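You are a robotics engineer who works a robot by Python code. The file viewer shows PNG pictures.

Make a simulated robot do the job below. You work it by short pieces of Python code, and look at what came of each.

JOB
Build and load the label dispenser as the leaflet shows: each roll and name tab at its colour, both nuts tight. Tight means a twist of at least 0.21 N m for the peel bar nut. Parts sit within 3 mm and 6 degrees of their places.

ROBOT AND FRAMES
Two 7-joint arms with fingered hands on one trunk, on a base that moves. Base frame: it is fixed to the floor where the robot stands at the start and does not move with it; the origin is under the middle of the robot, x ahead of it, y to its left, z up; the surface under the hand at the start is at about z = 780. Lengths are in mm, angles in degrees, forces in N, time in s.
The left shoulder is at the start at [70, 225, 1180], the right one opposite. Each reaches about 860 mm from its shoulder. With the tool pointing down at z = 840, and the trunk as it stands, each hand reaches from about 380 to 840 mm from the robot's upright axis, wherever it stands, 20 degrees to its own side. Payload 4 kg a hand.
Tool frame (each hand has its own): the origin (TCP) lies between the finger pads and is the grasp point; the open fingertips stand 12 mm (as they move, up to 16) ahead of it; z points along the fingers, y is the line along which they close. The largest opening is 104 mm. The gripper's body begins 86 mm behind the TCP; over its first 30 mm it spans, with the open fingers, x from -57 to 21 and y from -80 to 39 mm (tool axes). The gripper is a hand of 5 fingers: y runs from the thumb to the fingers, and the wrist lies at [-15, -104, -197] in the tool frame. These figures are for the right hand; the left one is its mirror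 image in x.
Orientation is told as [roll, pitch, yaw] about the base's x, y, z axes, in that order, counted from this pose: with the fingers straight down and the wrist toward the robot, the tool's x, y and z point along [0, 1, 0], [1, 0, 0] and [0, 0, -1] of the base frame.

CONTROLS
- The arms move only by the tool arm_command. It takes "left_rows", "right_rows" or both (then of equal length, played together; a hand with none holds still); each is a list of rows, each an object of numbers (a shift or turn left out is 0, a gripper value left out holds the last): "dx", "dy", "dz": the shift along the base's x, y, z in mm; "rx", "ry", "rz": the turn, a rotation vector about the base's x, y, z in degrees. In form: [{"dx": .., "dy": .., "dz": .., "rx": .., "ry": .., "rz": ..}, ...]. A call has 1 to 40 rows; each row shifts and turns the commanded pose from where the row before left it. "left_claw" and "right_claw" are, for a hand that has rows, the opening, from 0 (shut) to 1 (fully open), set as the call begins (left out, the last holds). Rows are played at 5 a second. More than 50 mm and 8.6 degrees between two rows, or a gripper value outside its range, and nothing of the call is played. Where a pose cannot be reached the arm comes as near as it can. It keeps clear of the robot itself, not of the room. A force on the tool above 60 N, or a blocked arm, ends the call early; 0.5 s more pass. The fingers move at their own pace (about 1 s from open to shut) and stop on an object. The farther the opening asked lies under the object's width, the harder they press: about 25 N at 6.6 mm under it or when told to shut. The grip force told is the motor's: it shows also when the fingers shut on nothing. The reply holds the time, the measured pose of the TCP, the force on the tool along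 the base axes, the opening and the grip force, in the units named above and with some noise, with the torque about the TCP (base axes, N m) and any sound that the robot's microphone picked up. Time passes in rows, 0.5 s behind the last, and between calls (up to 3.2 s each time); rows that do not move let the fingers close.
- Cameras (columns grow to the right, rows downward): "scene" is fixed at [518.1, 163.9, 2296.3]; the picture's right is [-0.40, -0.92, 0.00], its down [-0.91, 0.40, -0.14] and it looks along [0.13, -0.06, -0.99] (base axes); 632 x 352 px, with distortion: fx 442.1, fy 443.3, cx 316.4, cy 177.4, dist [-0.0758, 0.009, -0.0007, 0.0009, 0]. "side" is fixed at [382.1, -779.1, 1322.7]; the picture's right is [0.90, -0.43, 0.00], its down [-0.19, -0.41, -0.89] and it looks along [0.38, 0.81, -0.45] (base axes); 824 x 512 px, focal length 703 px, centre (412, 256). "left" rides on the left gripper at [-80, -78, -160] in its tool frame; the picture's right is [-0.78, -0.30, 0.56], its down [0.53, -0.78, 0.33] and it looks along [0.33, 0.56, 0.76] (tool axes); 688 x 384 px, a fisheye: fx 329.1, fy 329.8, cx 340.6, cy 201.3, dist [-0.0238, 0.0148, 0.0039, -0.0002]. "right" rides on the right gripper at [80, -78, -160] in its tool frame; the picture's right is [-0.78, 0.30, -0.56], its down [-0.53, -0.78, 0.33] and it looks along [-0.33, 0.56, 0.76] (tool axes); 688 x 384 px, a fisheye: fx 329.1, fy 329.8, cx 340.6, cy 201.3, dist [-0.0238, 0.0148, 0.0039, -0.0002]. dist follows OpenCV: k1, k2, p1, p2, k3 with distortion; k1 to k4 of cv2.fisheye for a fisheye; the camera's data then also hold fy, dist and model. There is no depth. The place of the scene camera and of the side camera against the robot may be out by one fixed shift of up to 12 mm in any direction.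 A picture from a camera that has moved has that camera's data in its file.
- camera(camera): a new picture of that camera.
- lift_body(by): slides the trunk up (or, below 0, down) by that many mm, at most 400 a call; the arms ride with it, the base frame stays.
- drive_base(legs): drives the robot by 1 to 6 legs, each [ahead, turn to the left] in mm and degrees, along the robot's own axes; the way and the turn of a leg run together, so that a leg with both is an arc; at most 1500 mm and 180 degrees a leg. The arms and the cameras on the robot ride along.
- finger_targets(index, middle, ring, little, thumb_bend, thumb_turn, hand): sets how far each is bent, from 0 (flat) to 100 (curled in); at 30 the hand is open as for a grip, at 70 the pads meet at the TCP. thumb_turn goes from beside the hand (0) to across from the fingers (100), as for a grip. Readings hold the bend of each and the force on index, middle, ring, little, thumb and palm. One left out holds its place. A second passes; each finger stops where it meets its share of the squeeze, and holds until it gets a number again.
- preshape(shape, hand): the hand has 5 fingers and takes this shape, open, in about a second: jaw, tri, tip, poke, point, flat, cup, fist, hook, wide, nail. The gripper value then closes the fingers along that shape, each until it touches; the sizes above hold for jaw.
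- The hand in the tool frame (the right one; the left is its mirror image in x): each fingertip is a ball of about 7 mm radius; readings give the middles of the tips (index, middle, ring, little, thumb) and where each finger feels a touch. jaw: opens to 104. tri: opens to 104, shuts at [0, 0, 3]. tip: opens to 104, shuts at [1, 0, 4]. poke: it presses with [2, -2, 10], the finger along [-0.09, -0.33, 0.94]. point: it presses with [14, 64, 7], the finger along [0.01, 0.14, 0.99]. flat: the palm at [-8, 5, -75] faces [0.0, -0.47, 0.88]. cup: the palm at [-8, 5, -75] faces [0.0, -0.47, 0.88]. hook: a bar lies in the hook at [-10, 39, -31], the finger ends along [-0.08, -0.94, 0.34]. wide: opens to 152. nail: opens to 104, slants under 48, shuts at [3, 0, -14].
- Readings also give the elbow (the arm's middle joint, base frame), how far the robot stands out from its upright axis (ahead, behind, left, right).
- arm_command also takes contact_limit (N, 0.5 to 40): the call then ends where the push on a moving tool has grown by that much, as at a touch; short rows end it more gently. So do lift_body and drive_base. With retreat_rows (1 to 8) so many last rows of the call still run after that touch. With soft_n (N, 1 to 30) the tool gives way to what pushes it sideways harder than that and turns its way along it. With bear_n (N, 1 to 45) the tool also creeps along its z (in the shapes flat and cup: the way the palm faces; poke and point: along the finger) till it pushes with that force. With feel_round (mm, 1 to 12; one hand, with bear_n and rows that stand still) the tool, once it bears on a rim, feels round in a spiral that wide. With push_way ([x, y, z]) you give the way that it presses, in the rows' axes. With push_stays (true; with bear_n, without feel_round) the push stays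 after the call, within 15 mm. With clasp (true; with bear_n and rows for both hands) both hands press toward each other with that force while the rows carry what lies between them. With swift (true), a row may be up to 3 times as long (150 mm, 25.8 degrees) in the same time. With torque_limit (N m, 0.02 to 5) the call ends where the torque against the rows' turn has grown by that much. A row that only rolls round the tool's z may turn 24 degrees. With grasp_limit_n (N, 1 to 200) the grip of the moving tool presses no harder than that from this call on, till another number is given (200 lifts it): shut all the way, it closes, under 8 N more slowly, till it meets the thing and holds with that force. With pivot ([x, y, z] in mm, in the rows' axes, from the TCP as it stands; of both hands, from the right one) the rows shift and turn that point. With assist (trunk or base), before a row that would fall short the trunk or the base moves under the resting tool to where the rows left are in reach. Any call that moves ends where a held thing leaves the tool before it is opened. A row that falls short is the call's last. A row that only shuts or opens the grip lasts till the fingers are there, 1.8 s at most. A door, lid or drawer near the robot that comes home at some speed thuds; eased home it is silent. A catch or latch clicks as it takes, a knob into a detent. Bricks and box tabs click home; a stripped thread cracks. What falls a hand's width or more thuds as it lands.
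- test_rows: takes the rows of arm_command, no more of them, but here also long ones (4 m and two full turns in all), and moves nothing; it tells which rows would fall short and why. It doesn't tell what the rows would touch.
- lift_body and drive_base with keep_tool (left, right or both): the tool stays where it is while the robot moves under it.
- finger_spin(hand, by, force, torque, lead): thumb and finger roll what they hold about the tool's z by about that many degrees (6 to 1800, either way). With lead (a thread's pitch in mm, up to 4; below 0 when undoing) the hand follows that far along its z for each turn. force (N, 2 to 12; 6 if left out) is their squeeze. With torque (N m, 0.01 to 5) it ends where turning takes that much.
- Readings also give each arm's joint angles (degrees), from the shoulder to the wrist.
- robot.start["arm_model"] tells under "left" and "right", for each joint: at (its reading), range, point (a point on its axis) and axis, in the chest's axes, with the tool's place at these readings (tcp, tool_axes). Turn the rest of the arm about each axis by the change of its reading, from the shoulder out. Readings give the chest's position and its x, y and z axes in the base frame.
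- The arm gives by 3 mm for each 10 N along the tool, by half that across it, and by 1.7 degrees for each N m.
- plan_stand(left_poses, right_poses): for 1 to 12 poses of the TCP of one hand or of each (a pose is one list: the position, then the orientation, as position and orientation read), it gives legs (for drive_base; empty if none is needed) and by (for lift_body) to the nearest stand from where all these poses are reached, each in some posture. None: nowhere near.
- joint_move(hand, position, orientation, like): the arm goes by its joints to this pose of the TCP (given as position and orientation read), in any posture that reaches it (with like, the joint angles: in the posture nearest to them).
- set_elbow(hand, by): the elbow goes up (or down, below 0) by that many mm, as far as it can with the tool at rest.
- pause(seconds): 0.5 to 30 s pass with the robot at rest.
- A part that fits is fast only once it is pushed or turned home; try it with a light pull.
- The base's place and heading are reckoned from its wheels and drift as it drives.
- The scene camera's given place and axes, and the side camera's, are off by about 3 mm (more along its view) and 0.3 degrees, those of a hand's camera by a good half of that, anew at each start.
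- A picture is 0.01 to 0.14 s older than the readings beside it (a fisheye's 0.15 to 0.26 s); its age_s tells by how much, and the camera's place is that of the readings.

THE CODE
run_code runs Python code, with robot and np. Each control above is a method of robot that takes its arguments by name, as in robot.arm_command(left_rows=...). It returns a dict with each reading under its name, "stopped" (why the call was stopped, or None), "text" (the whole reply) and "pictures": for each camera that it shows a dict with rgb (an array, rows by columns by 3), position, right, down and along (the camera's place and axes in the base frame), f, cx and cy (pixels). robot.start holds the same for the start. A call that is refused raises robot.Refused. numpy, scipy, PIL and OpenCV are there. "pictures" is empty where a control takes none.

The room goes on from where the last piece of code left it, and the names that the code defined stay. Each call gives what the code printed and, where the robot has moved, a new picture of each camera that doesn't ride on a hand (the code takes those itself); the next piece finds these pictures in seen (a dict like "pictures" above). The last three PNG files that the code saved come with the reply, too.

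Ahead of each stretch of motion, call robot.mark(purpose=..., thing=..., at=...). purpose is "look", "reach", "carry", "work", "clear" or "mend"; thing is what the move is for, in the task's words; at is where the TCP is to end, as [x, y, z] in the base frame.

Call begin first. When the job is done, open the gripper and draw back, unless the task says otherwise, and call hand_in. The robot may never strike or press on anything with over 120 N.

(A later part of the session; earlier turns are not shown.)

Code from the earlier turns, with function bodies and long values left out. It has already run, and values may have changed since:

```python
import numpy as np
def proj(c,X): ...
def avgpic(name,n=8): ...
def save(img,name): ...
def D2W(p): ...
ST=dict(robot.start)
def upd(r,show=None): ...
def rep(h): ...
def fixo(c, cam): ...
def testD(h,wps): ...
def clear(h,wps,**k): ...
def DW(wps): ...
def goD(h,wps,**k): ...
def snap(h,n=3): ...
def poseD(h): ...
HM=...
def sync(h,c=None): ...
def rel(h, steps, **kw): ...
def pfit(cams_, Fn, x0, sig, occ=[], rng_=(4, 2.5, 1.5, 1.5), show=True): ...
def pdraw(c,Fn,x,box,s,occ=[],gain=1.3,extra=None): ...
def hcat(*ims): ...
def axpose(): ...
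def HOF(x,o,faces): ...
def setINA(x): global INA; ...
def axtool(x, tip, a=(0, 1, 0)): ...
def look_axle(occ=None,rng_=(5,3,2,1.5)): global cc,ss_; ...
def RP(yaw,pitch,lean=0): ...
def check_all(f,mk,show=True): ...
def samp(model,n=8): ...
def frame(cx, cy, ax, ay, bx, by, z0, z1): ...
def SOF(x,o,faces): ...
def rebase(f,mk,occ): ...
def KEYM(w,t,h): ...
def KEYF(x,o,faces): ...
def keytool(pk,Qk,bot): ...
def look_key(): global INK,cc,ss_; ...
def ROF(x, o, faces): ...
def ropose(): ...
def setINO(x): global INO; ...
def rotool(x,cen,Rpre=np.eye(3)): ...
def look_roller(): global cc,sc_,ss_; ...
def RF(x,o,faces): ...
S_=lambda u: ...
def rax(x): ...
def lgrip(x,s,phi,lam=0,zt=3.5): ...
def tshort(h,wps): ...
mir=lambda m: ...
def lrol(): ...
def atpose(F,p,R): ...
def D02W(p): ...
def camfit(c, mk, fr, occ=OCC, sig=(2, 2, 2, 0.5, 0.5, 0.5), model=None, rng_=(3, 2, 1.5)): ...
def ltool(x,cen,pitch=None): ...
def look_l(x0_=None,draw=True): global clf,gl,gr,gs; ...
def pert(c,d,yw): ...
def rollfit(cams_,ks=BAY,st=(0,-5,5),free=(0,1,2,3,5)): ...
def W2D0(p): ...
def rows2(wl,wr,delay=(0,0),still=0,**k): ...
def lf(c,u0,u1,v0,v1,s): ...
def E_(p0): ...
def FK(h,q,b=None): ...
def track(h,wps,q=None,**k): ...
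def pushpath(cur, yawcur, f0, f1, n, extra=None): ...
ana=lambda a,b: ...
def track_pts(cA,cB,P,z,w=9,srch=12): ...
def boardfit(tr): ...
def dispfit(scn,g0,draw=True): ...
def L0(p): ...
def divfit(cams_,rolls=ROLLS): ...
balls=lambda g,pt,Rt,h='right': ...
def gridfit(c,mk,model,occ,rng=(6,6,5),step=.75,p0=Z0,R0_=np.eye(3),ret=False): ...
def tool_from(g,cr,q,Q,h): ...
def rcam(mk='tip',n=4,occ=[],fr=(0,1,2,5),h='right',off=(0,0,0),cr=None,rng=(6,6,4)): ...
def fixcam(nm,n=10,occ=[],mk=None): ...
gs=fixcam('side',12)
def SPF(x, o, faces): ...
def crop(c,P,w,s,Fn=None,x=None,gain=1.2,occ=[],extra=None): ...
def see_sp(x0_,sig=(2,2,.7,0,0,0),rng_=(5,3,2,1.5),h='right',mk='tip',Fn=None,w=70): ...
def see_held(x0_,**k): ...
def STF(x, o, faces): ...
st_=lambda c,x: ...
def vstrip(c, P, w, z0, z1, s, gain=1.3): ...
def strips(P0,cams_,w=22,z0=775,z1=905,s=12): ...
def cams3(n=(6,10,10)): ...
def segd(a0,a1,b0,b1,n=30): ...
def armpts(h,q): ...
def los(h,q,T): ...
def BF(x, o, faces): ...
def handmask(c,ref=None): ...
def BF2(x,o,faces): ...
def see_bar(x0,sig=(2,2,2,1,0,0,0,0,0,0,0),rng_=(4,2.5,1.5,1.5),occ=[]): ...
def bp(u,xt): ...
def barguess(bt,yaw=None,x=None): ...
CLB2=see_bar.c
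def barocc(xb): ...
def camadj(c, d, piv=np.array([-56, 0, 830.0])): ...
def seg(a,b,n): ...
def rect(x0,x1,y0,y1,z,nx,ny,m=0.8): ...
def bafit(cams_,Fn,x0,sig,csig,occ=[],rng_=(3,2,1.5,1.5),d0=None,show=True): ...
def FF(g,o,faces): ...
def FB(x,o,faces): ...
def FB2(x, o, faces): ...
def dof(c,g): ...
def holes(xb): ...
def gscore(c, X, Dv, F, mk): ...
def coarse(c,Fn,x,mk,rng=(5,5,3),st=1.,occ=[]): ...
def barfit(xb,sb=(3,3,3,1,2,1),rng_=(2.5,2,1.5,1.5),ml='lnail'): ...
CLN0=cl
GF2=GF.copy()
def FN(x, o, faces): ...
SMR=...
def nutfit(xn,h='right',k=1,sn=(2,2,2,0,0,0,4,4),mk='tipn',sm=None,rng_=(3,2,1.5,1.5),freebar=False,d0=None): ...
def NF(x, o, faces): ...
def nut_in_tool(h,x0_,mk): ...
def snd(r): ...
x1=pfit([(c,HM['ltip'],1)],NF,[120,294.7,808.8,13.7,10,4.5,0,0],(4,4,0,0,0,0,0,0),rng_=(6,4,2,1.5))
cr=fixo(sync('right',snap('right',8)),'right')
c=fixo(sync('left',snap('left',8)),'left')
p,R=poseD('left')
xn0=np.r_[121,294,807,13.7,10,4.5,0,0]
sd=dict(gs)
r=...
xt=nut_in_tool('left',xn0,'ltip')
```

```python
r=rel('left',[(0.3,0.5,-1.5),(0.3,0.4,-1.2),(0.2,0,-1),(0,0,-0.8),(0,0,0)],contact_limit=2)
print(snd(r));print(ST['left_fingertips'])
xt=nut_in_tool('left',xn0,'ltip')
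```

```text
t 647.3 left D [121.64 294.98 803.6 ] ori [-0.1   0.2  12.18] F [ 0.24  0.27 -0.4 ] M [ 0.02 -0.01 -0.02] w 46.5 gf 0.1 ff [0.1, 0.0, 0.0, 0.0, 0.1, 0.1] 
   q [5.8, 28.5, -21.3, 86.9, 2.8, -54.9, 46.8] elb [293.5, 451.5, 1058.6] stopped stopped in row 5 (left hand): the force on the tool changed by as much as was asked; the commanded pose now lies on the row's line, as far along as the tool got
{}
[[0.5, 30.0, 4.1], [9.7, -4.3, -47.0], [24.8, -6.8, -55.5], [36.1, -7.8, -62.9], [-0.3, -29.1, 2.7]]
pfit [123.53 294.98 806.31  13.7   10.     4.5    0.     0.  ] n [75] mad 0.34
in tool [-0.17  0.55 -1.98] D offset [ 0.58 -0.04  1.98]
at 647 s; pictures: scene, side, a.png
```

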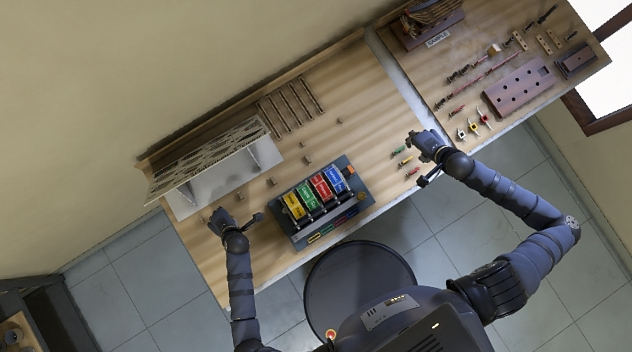

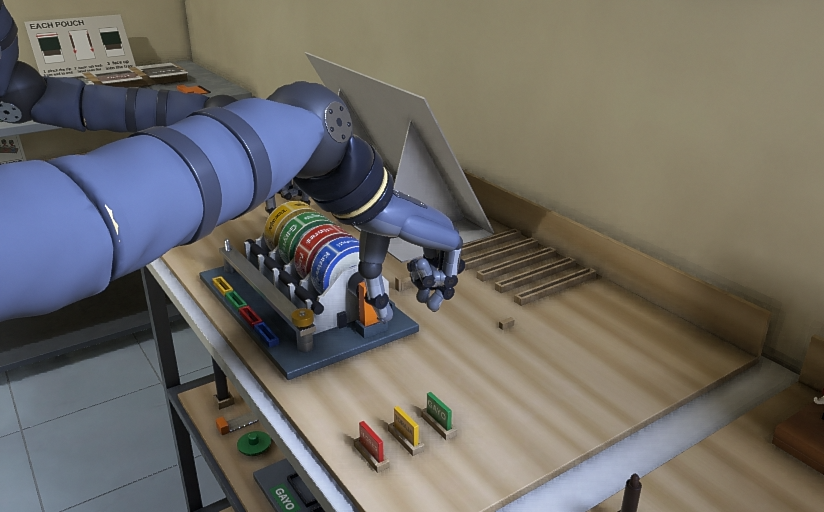

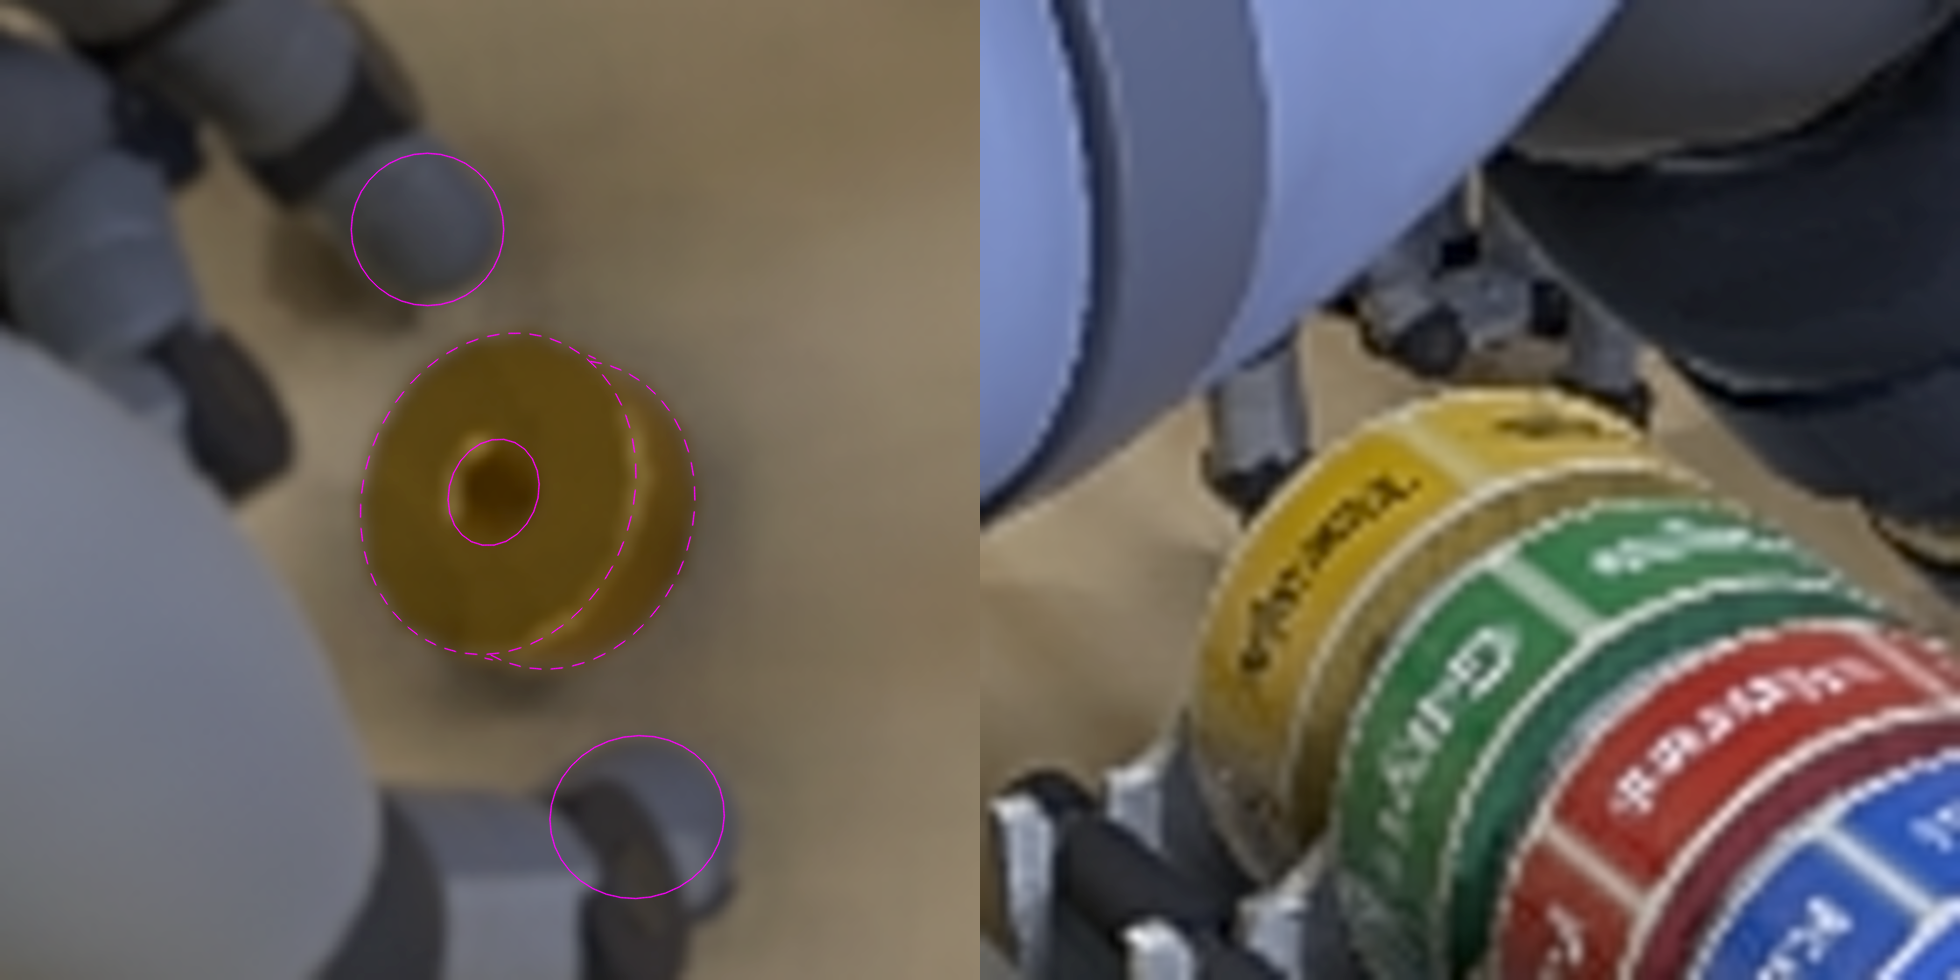

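```python
r=rel('left',[(0,0,0.3),(0,0,0),(0,0,0),(0,0,0),(0,0,0),(0,0,0)],claw=0,grasp_limit_n=8)
print(snd(r));print(ST['left_fingertips'])
xt=nut_in_tool('left',xn0,'ltip')
for yaw in (25,40,55):
    testD('left',[([100,290,880],RP(15,0)),([-30,200,905],RP(yaw,0)),([-54.5,136.7,890],RP(yaw,0)),([-54.5,136.7,855],RP(yaw,0))])
```

```text
t 650.0 left D [121.52 294.9  803.7 ] ori [-0.1   0.2  12.18] F [-0.3  -0.66  0.6 ] M [-0.01  0.01  0.03] w 23.2 gf 8.1 ff [7.6, 0.0, 0.0, 0.0, 6.9, 0.0] 
   q [5.8, 28.5, -21.3, 86.9, 2.8, -54.8, 46.8] elb [293.5, 451.5, 1058.6] stopped None
{}
[[-0.5, 16.4, 3.6], [7.9, -2.8, -58.2], [23.9, -5.8, -63.3], [37.3, -5.6, -69.3], [0.2, -20.5, 2.6]]
pfit [122.49 295.17 806.18  13.7   10.     4.5    0.     0.  ] n [67] mad 0.32
in tool [ 0.31 -0.35 -1.84] D offset [-0.4   0.24  1.84]
every row is in reach
every row is in reach
every row is in reach
at 650 s; pictures: scene, side, a.png
```

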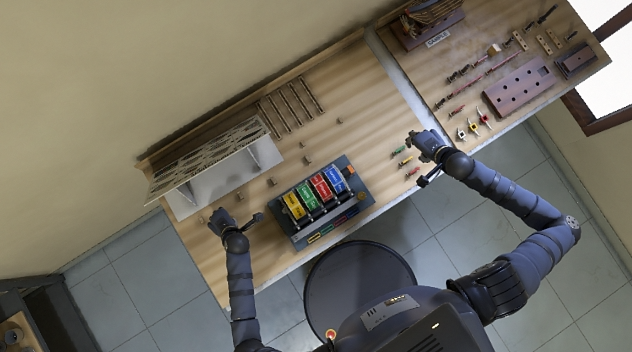

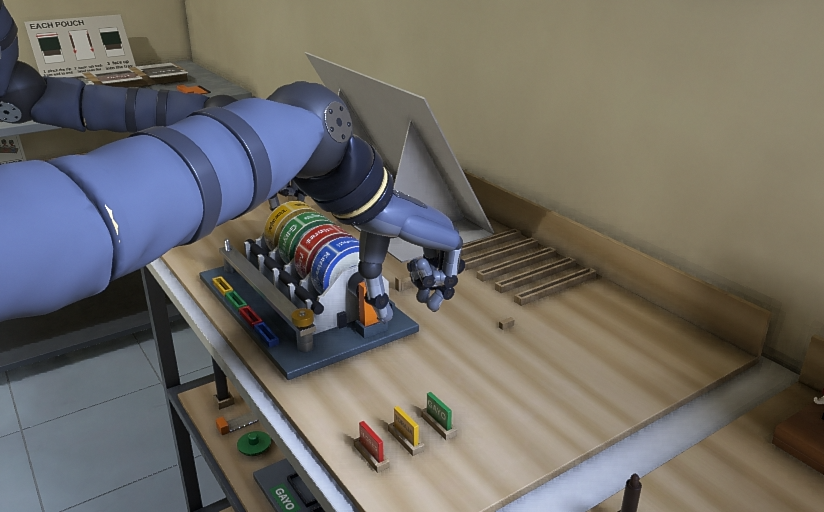

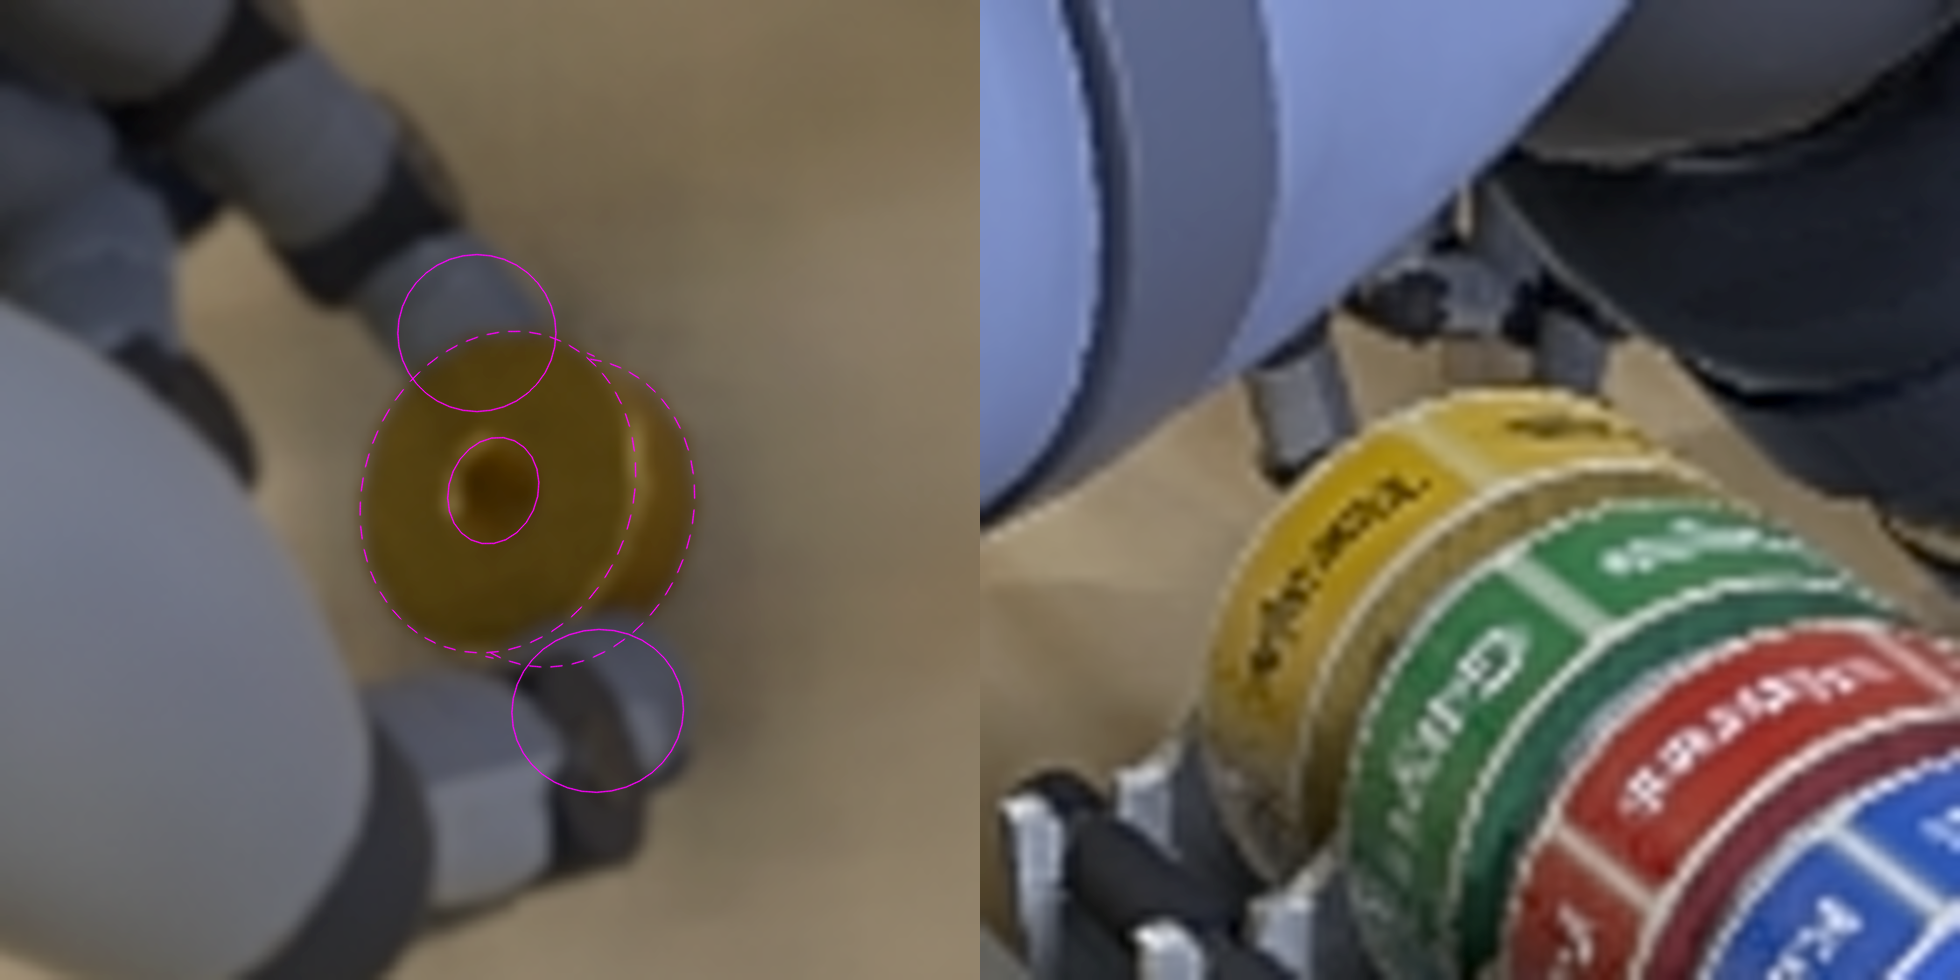

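```python
robot.mark(purpose='carry',thing='left nut',at=D2W([-54.5,136.7,858]).tolist())
wps=[([121,294.5,825],None,12),([95,272,880],RP(20,0),30),([-40,152,897],RP(45,0),36),([-54.5,136.7,881],RP(45,0),12)]
clear('left',DW(wps))
r=goD('left',wps,still=2);print(snd(r))
sd=dict(gs);sd['rgb']=avgpic('side',8)['rgb'];c=fixo(sync('left',snap('left',8)),'left')
S0=np.r_[GF2[0:2],GF2[9]]
save(hcat(crop(c,S0,90,5),crop(sd,S0,45,10)),'a.png');print(proj(sd,D2W(S0)),proj(c,D2W(S0)),SMR.tolist())
```

```text
rows 13 min leaflet,wall clearance, lowest z [134.66 273.62 798.96] [3 0 0]
t 653.2 left D [-55.21 138.34 880.7 ] ori [ 0.1  -0.1  44.88] F [ 0.37 -0.26  0.3 ] M [-0.   -0.01  0.03] w 23.2 gf 8.1 ff [7.1, 0.0, 0.1, 0.1, 7.2, 0.1] 
   q [-8.4, 4.5, -35.7, 114.1, -39.2, -100.6, 79.5] elb [211.9, 313.7, 1019.6] stopped None
{}
[[227.25 238.66]] [[366.25 267.04]] [[0, 0], [330, 0], [335, 250], [330, 305], [313, 305], [310, 288], [293, 287], [288, 303], [275, 295], [262, 250], [235, 235], [190, 225], [130, 330], [0, 384]]
at 653 s; pictures: scene, side, a.png
```

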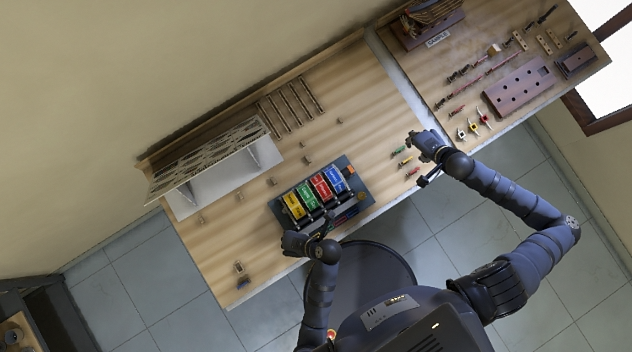

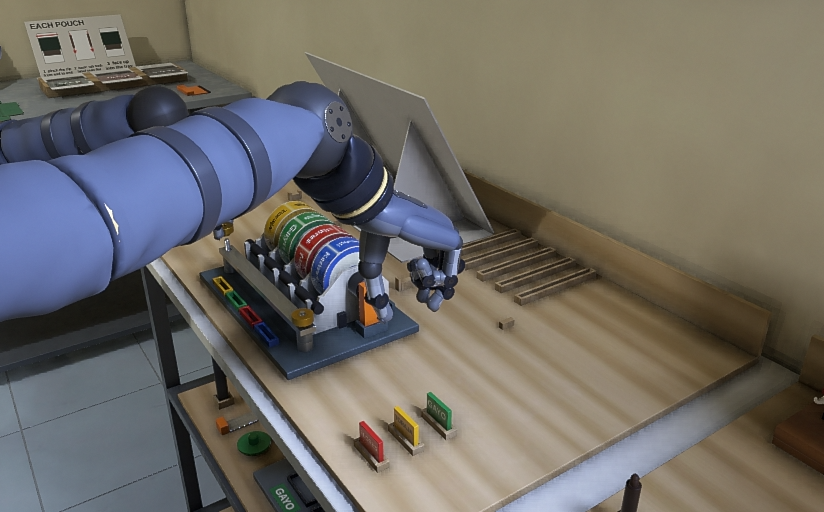

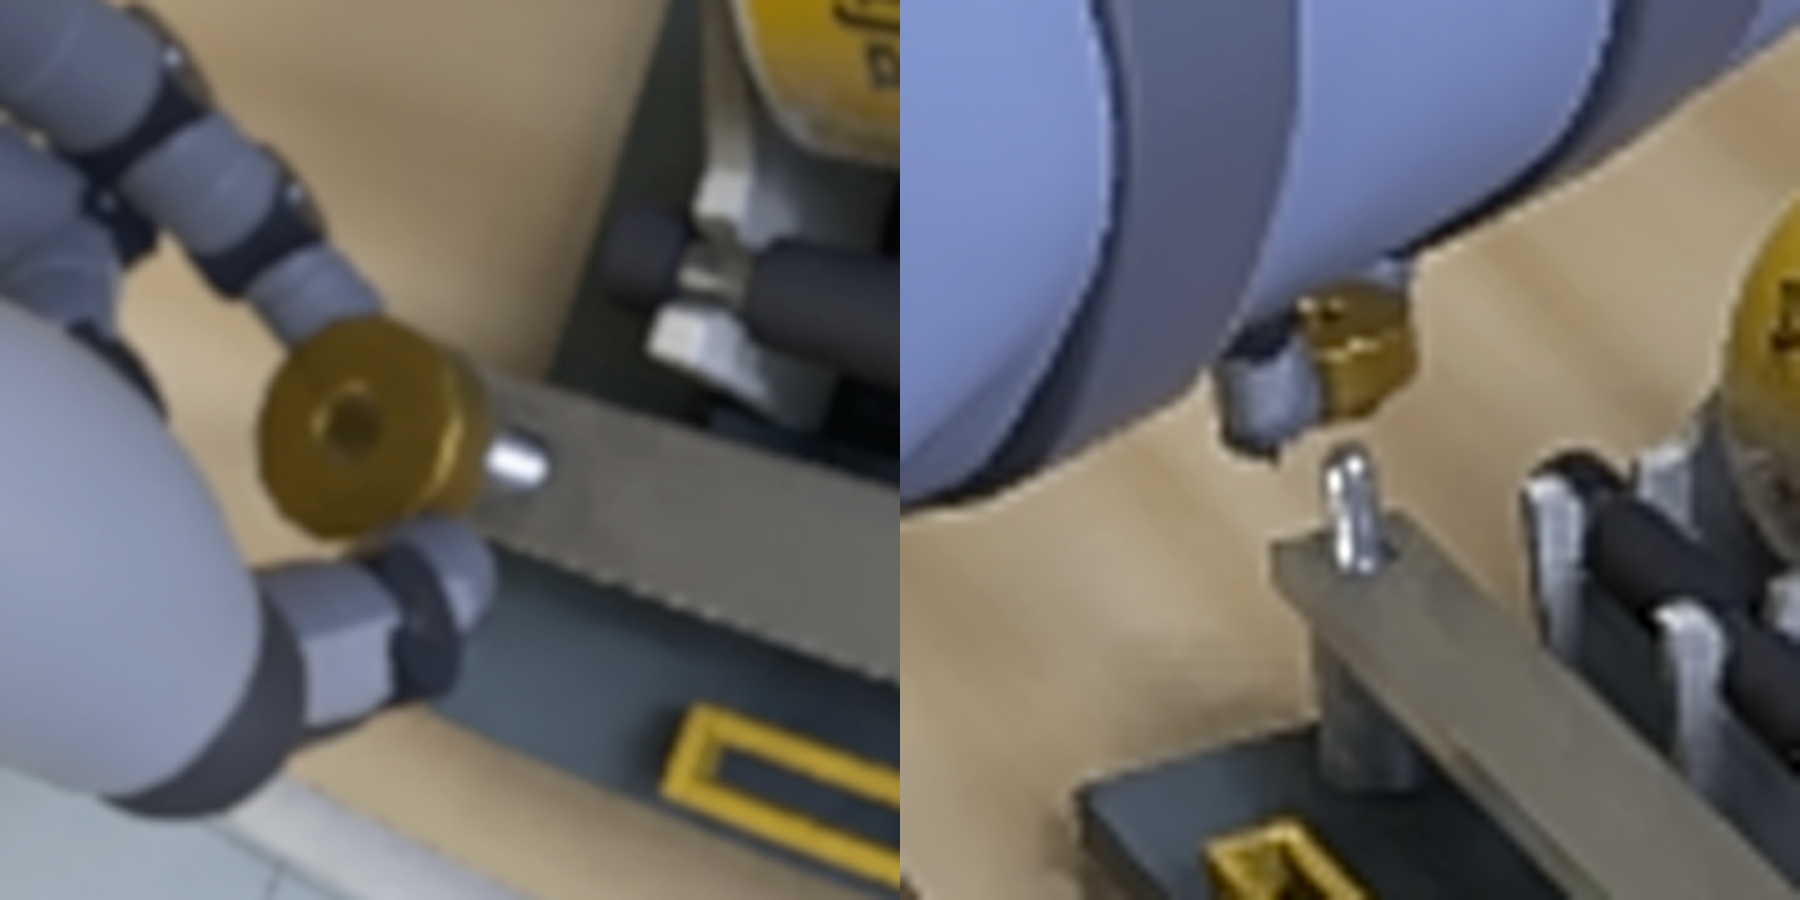

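```python
print([j['range'] for j in robot.start['arm_model']['left']['joints']] if 'joints' in robot.start['arm_model']['left'] else robot.start['arm_model']['left'])
SML=np.array([[0,0],[500,0],[500,200],[462,245],[458,300],[360,310],[355,215],[262,200],[233,219],[224,222],[224,236],[213,240],[160,262],[0,320]])
p,R=poseD('left');xn=np.r_[p+R@[0.3,-0.35,-1.9],13.7,10,4.5,0,0]
xn=nutfit(xn,h='left',k=0,sn=(2,2,.7,0,0,0,1,1),mk='ltip',sm=SML);print(p, R.T@(xn[:3]-p))
```

```text
{'at': [51.8, 39.36, -12.73, 114.8, 46.08, -114.69, 27.62], 'range': [[-66.0, 170.0], [-23.0, 147.0], [-147.0, 147.0], [2.0, 144.0], [-164.0, 164.0], [-115.0, 115.0], [-172.0, 172.0]], 'point': [[69.8, 154.9, 0.1], [69.8, 224.9, 0.1], [129.9, 287.7, -47.2], [284.6, 430.8, -144.0], [340.5, 399.2, -65.9], [423.2, 310.5, 106.6], [456.3, 310.5, 62.6]], 'axis': [[0.0, -1.0, -0.0001], [0.6183, 0.0, 0.7859], [-0.6076, -0.6343, 0.478], [0.35, -0.7541, -0.5557], [-0.3923, 0.4207, -0.818], [-0.3699, -0.8864, -0.2784], [-0.6013, 0.0, 0.799]], 'slides': [False, False, False, False, False, False, False], 'tcp': [527.5, 295.5, -90.7], 'tool_axes': [[-0.0005, 1.0, -0.0004], [1.0, 0.0005, -0.0006], [-0.0006, -0.0004, -1.0]]}
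nut top [-58.45 136.39 880.79] tilt [0.  2.6] bottom - stud top [-3.92 -1.07  6.12] bar [-55.08   8.09 840.53  90.04] cams [ 1.   2.  -1.5] [[0.3, -0.7, 1.8, -0.1, -1.3, 0.2], [-0.2, 0.0, -0.0, 0.0, 0.0, 0.0]]
[-55.58 136.82 880.73] [ 1.72 -2.33 -0.05]
at 653 s; pictures: a.png
```

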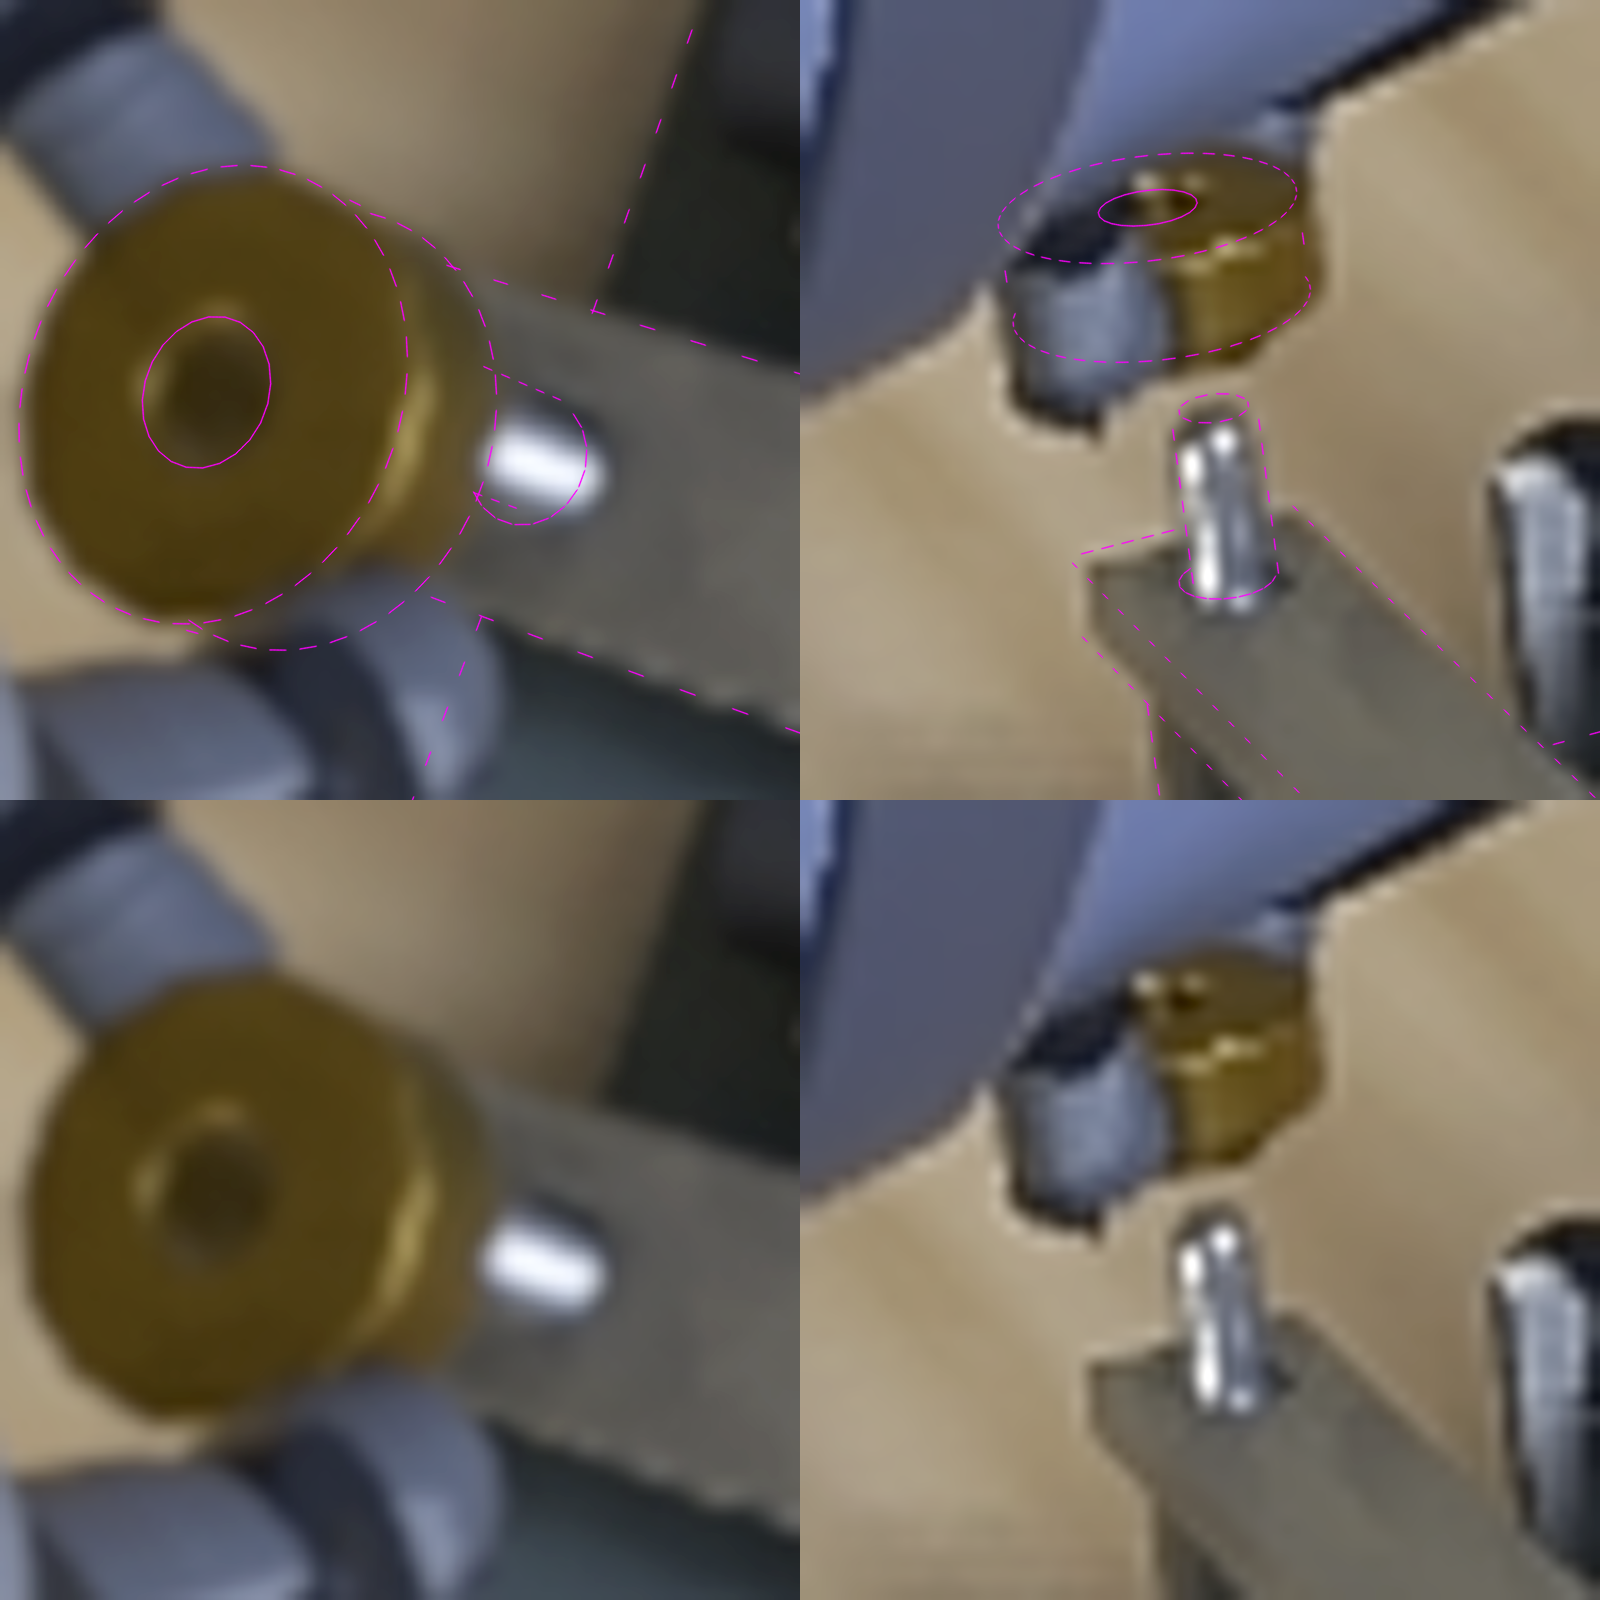

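```python
r=rel('left',[(1.6,0.4,-1.5),(1.4,0.4,-2),(0,0,0),(0,0,0)])
xn[:3]+=[3,0.8,-3.5];xn[6:8]=0
xn=nutfit(xn,h='left',k=0,sn=(2,2,.7,0,0,0,1,1),mk='ltip',sm=SML);p,R=poseD('left');print(p, R.T@(xn[:3]-p))
g=nutfit.g;im,e=vstrip(g[1],S0,24,830,895,14);im2,e2=vstrip(g[0],S0,24,830,895,14);save(hcat(im,im2),'b.png');print(e,e2)
save(pdraw(g[0],FN,nutfit.x,(200,0,688,384),3),'c.png')
```

```text
t 654.1 left D [-53.2  137.54 877.5 ] ori [ 0.1   0.   44.88] F [-0.13 -0.18  0.5 ] M [ 0.01  0.03 -0.01] w 23.2 gf 8.3 ff [7.1, 0.0, 0.0, 0.0, 7.1, 0.0] 
   q [-8.2, 4.5, -35.4, 113.4, -38.8, -99.9, 79.6] elb [209.5, 312.5, 1019.0] stopped None
nut top [-55.73 137.16 877.4 ] tilt [0.2 2.6] bottom - stud top [-1.26 -0.3   2.74] bar [-55.08   8.09 840.53  90.04] cams [1. 1. 0.] [[-0.3, 0.0, -0.2, -0.3, -1.1, 0.2], [-0.2, 0.0, -0.0, 0.0, 0.0, 0.0]]
[-52.5  137.71 878.53] [ 1.89 -2.68  1.13]
[ 0.95 -0.31  0.  ] [ 1.   -0.02  0.  ]
at 654 s; pictures: scene, side, a.png, b.png, c.png
```

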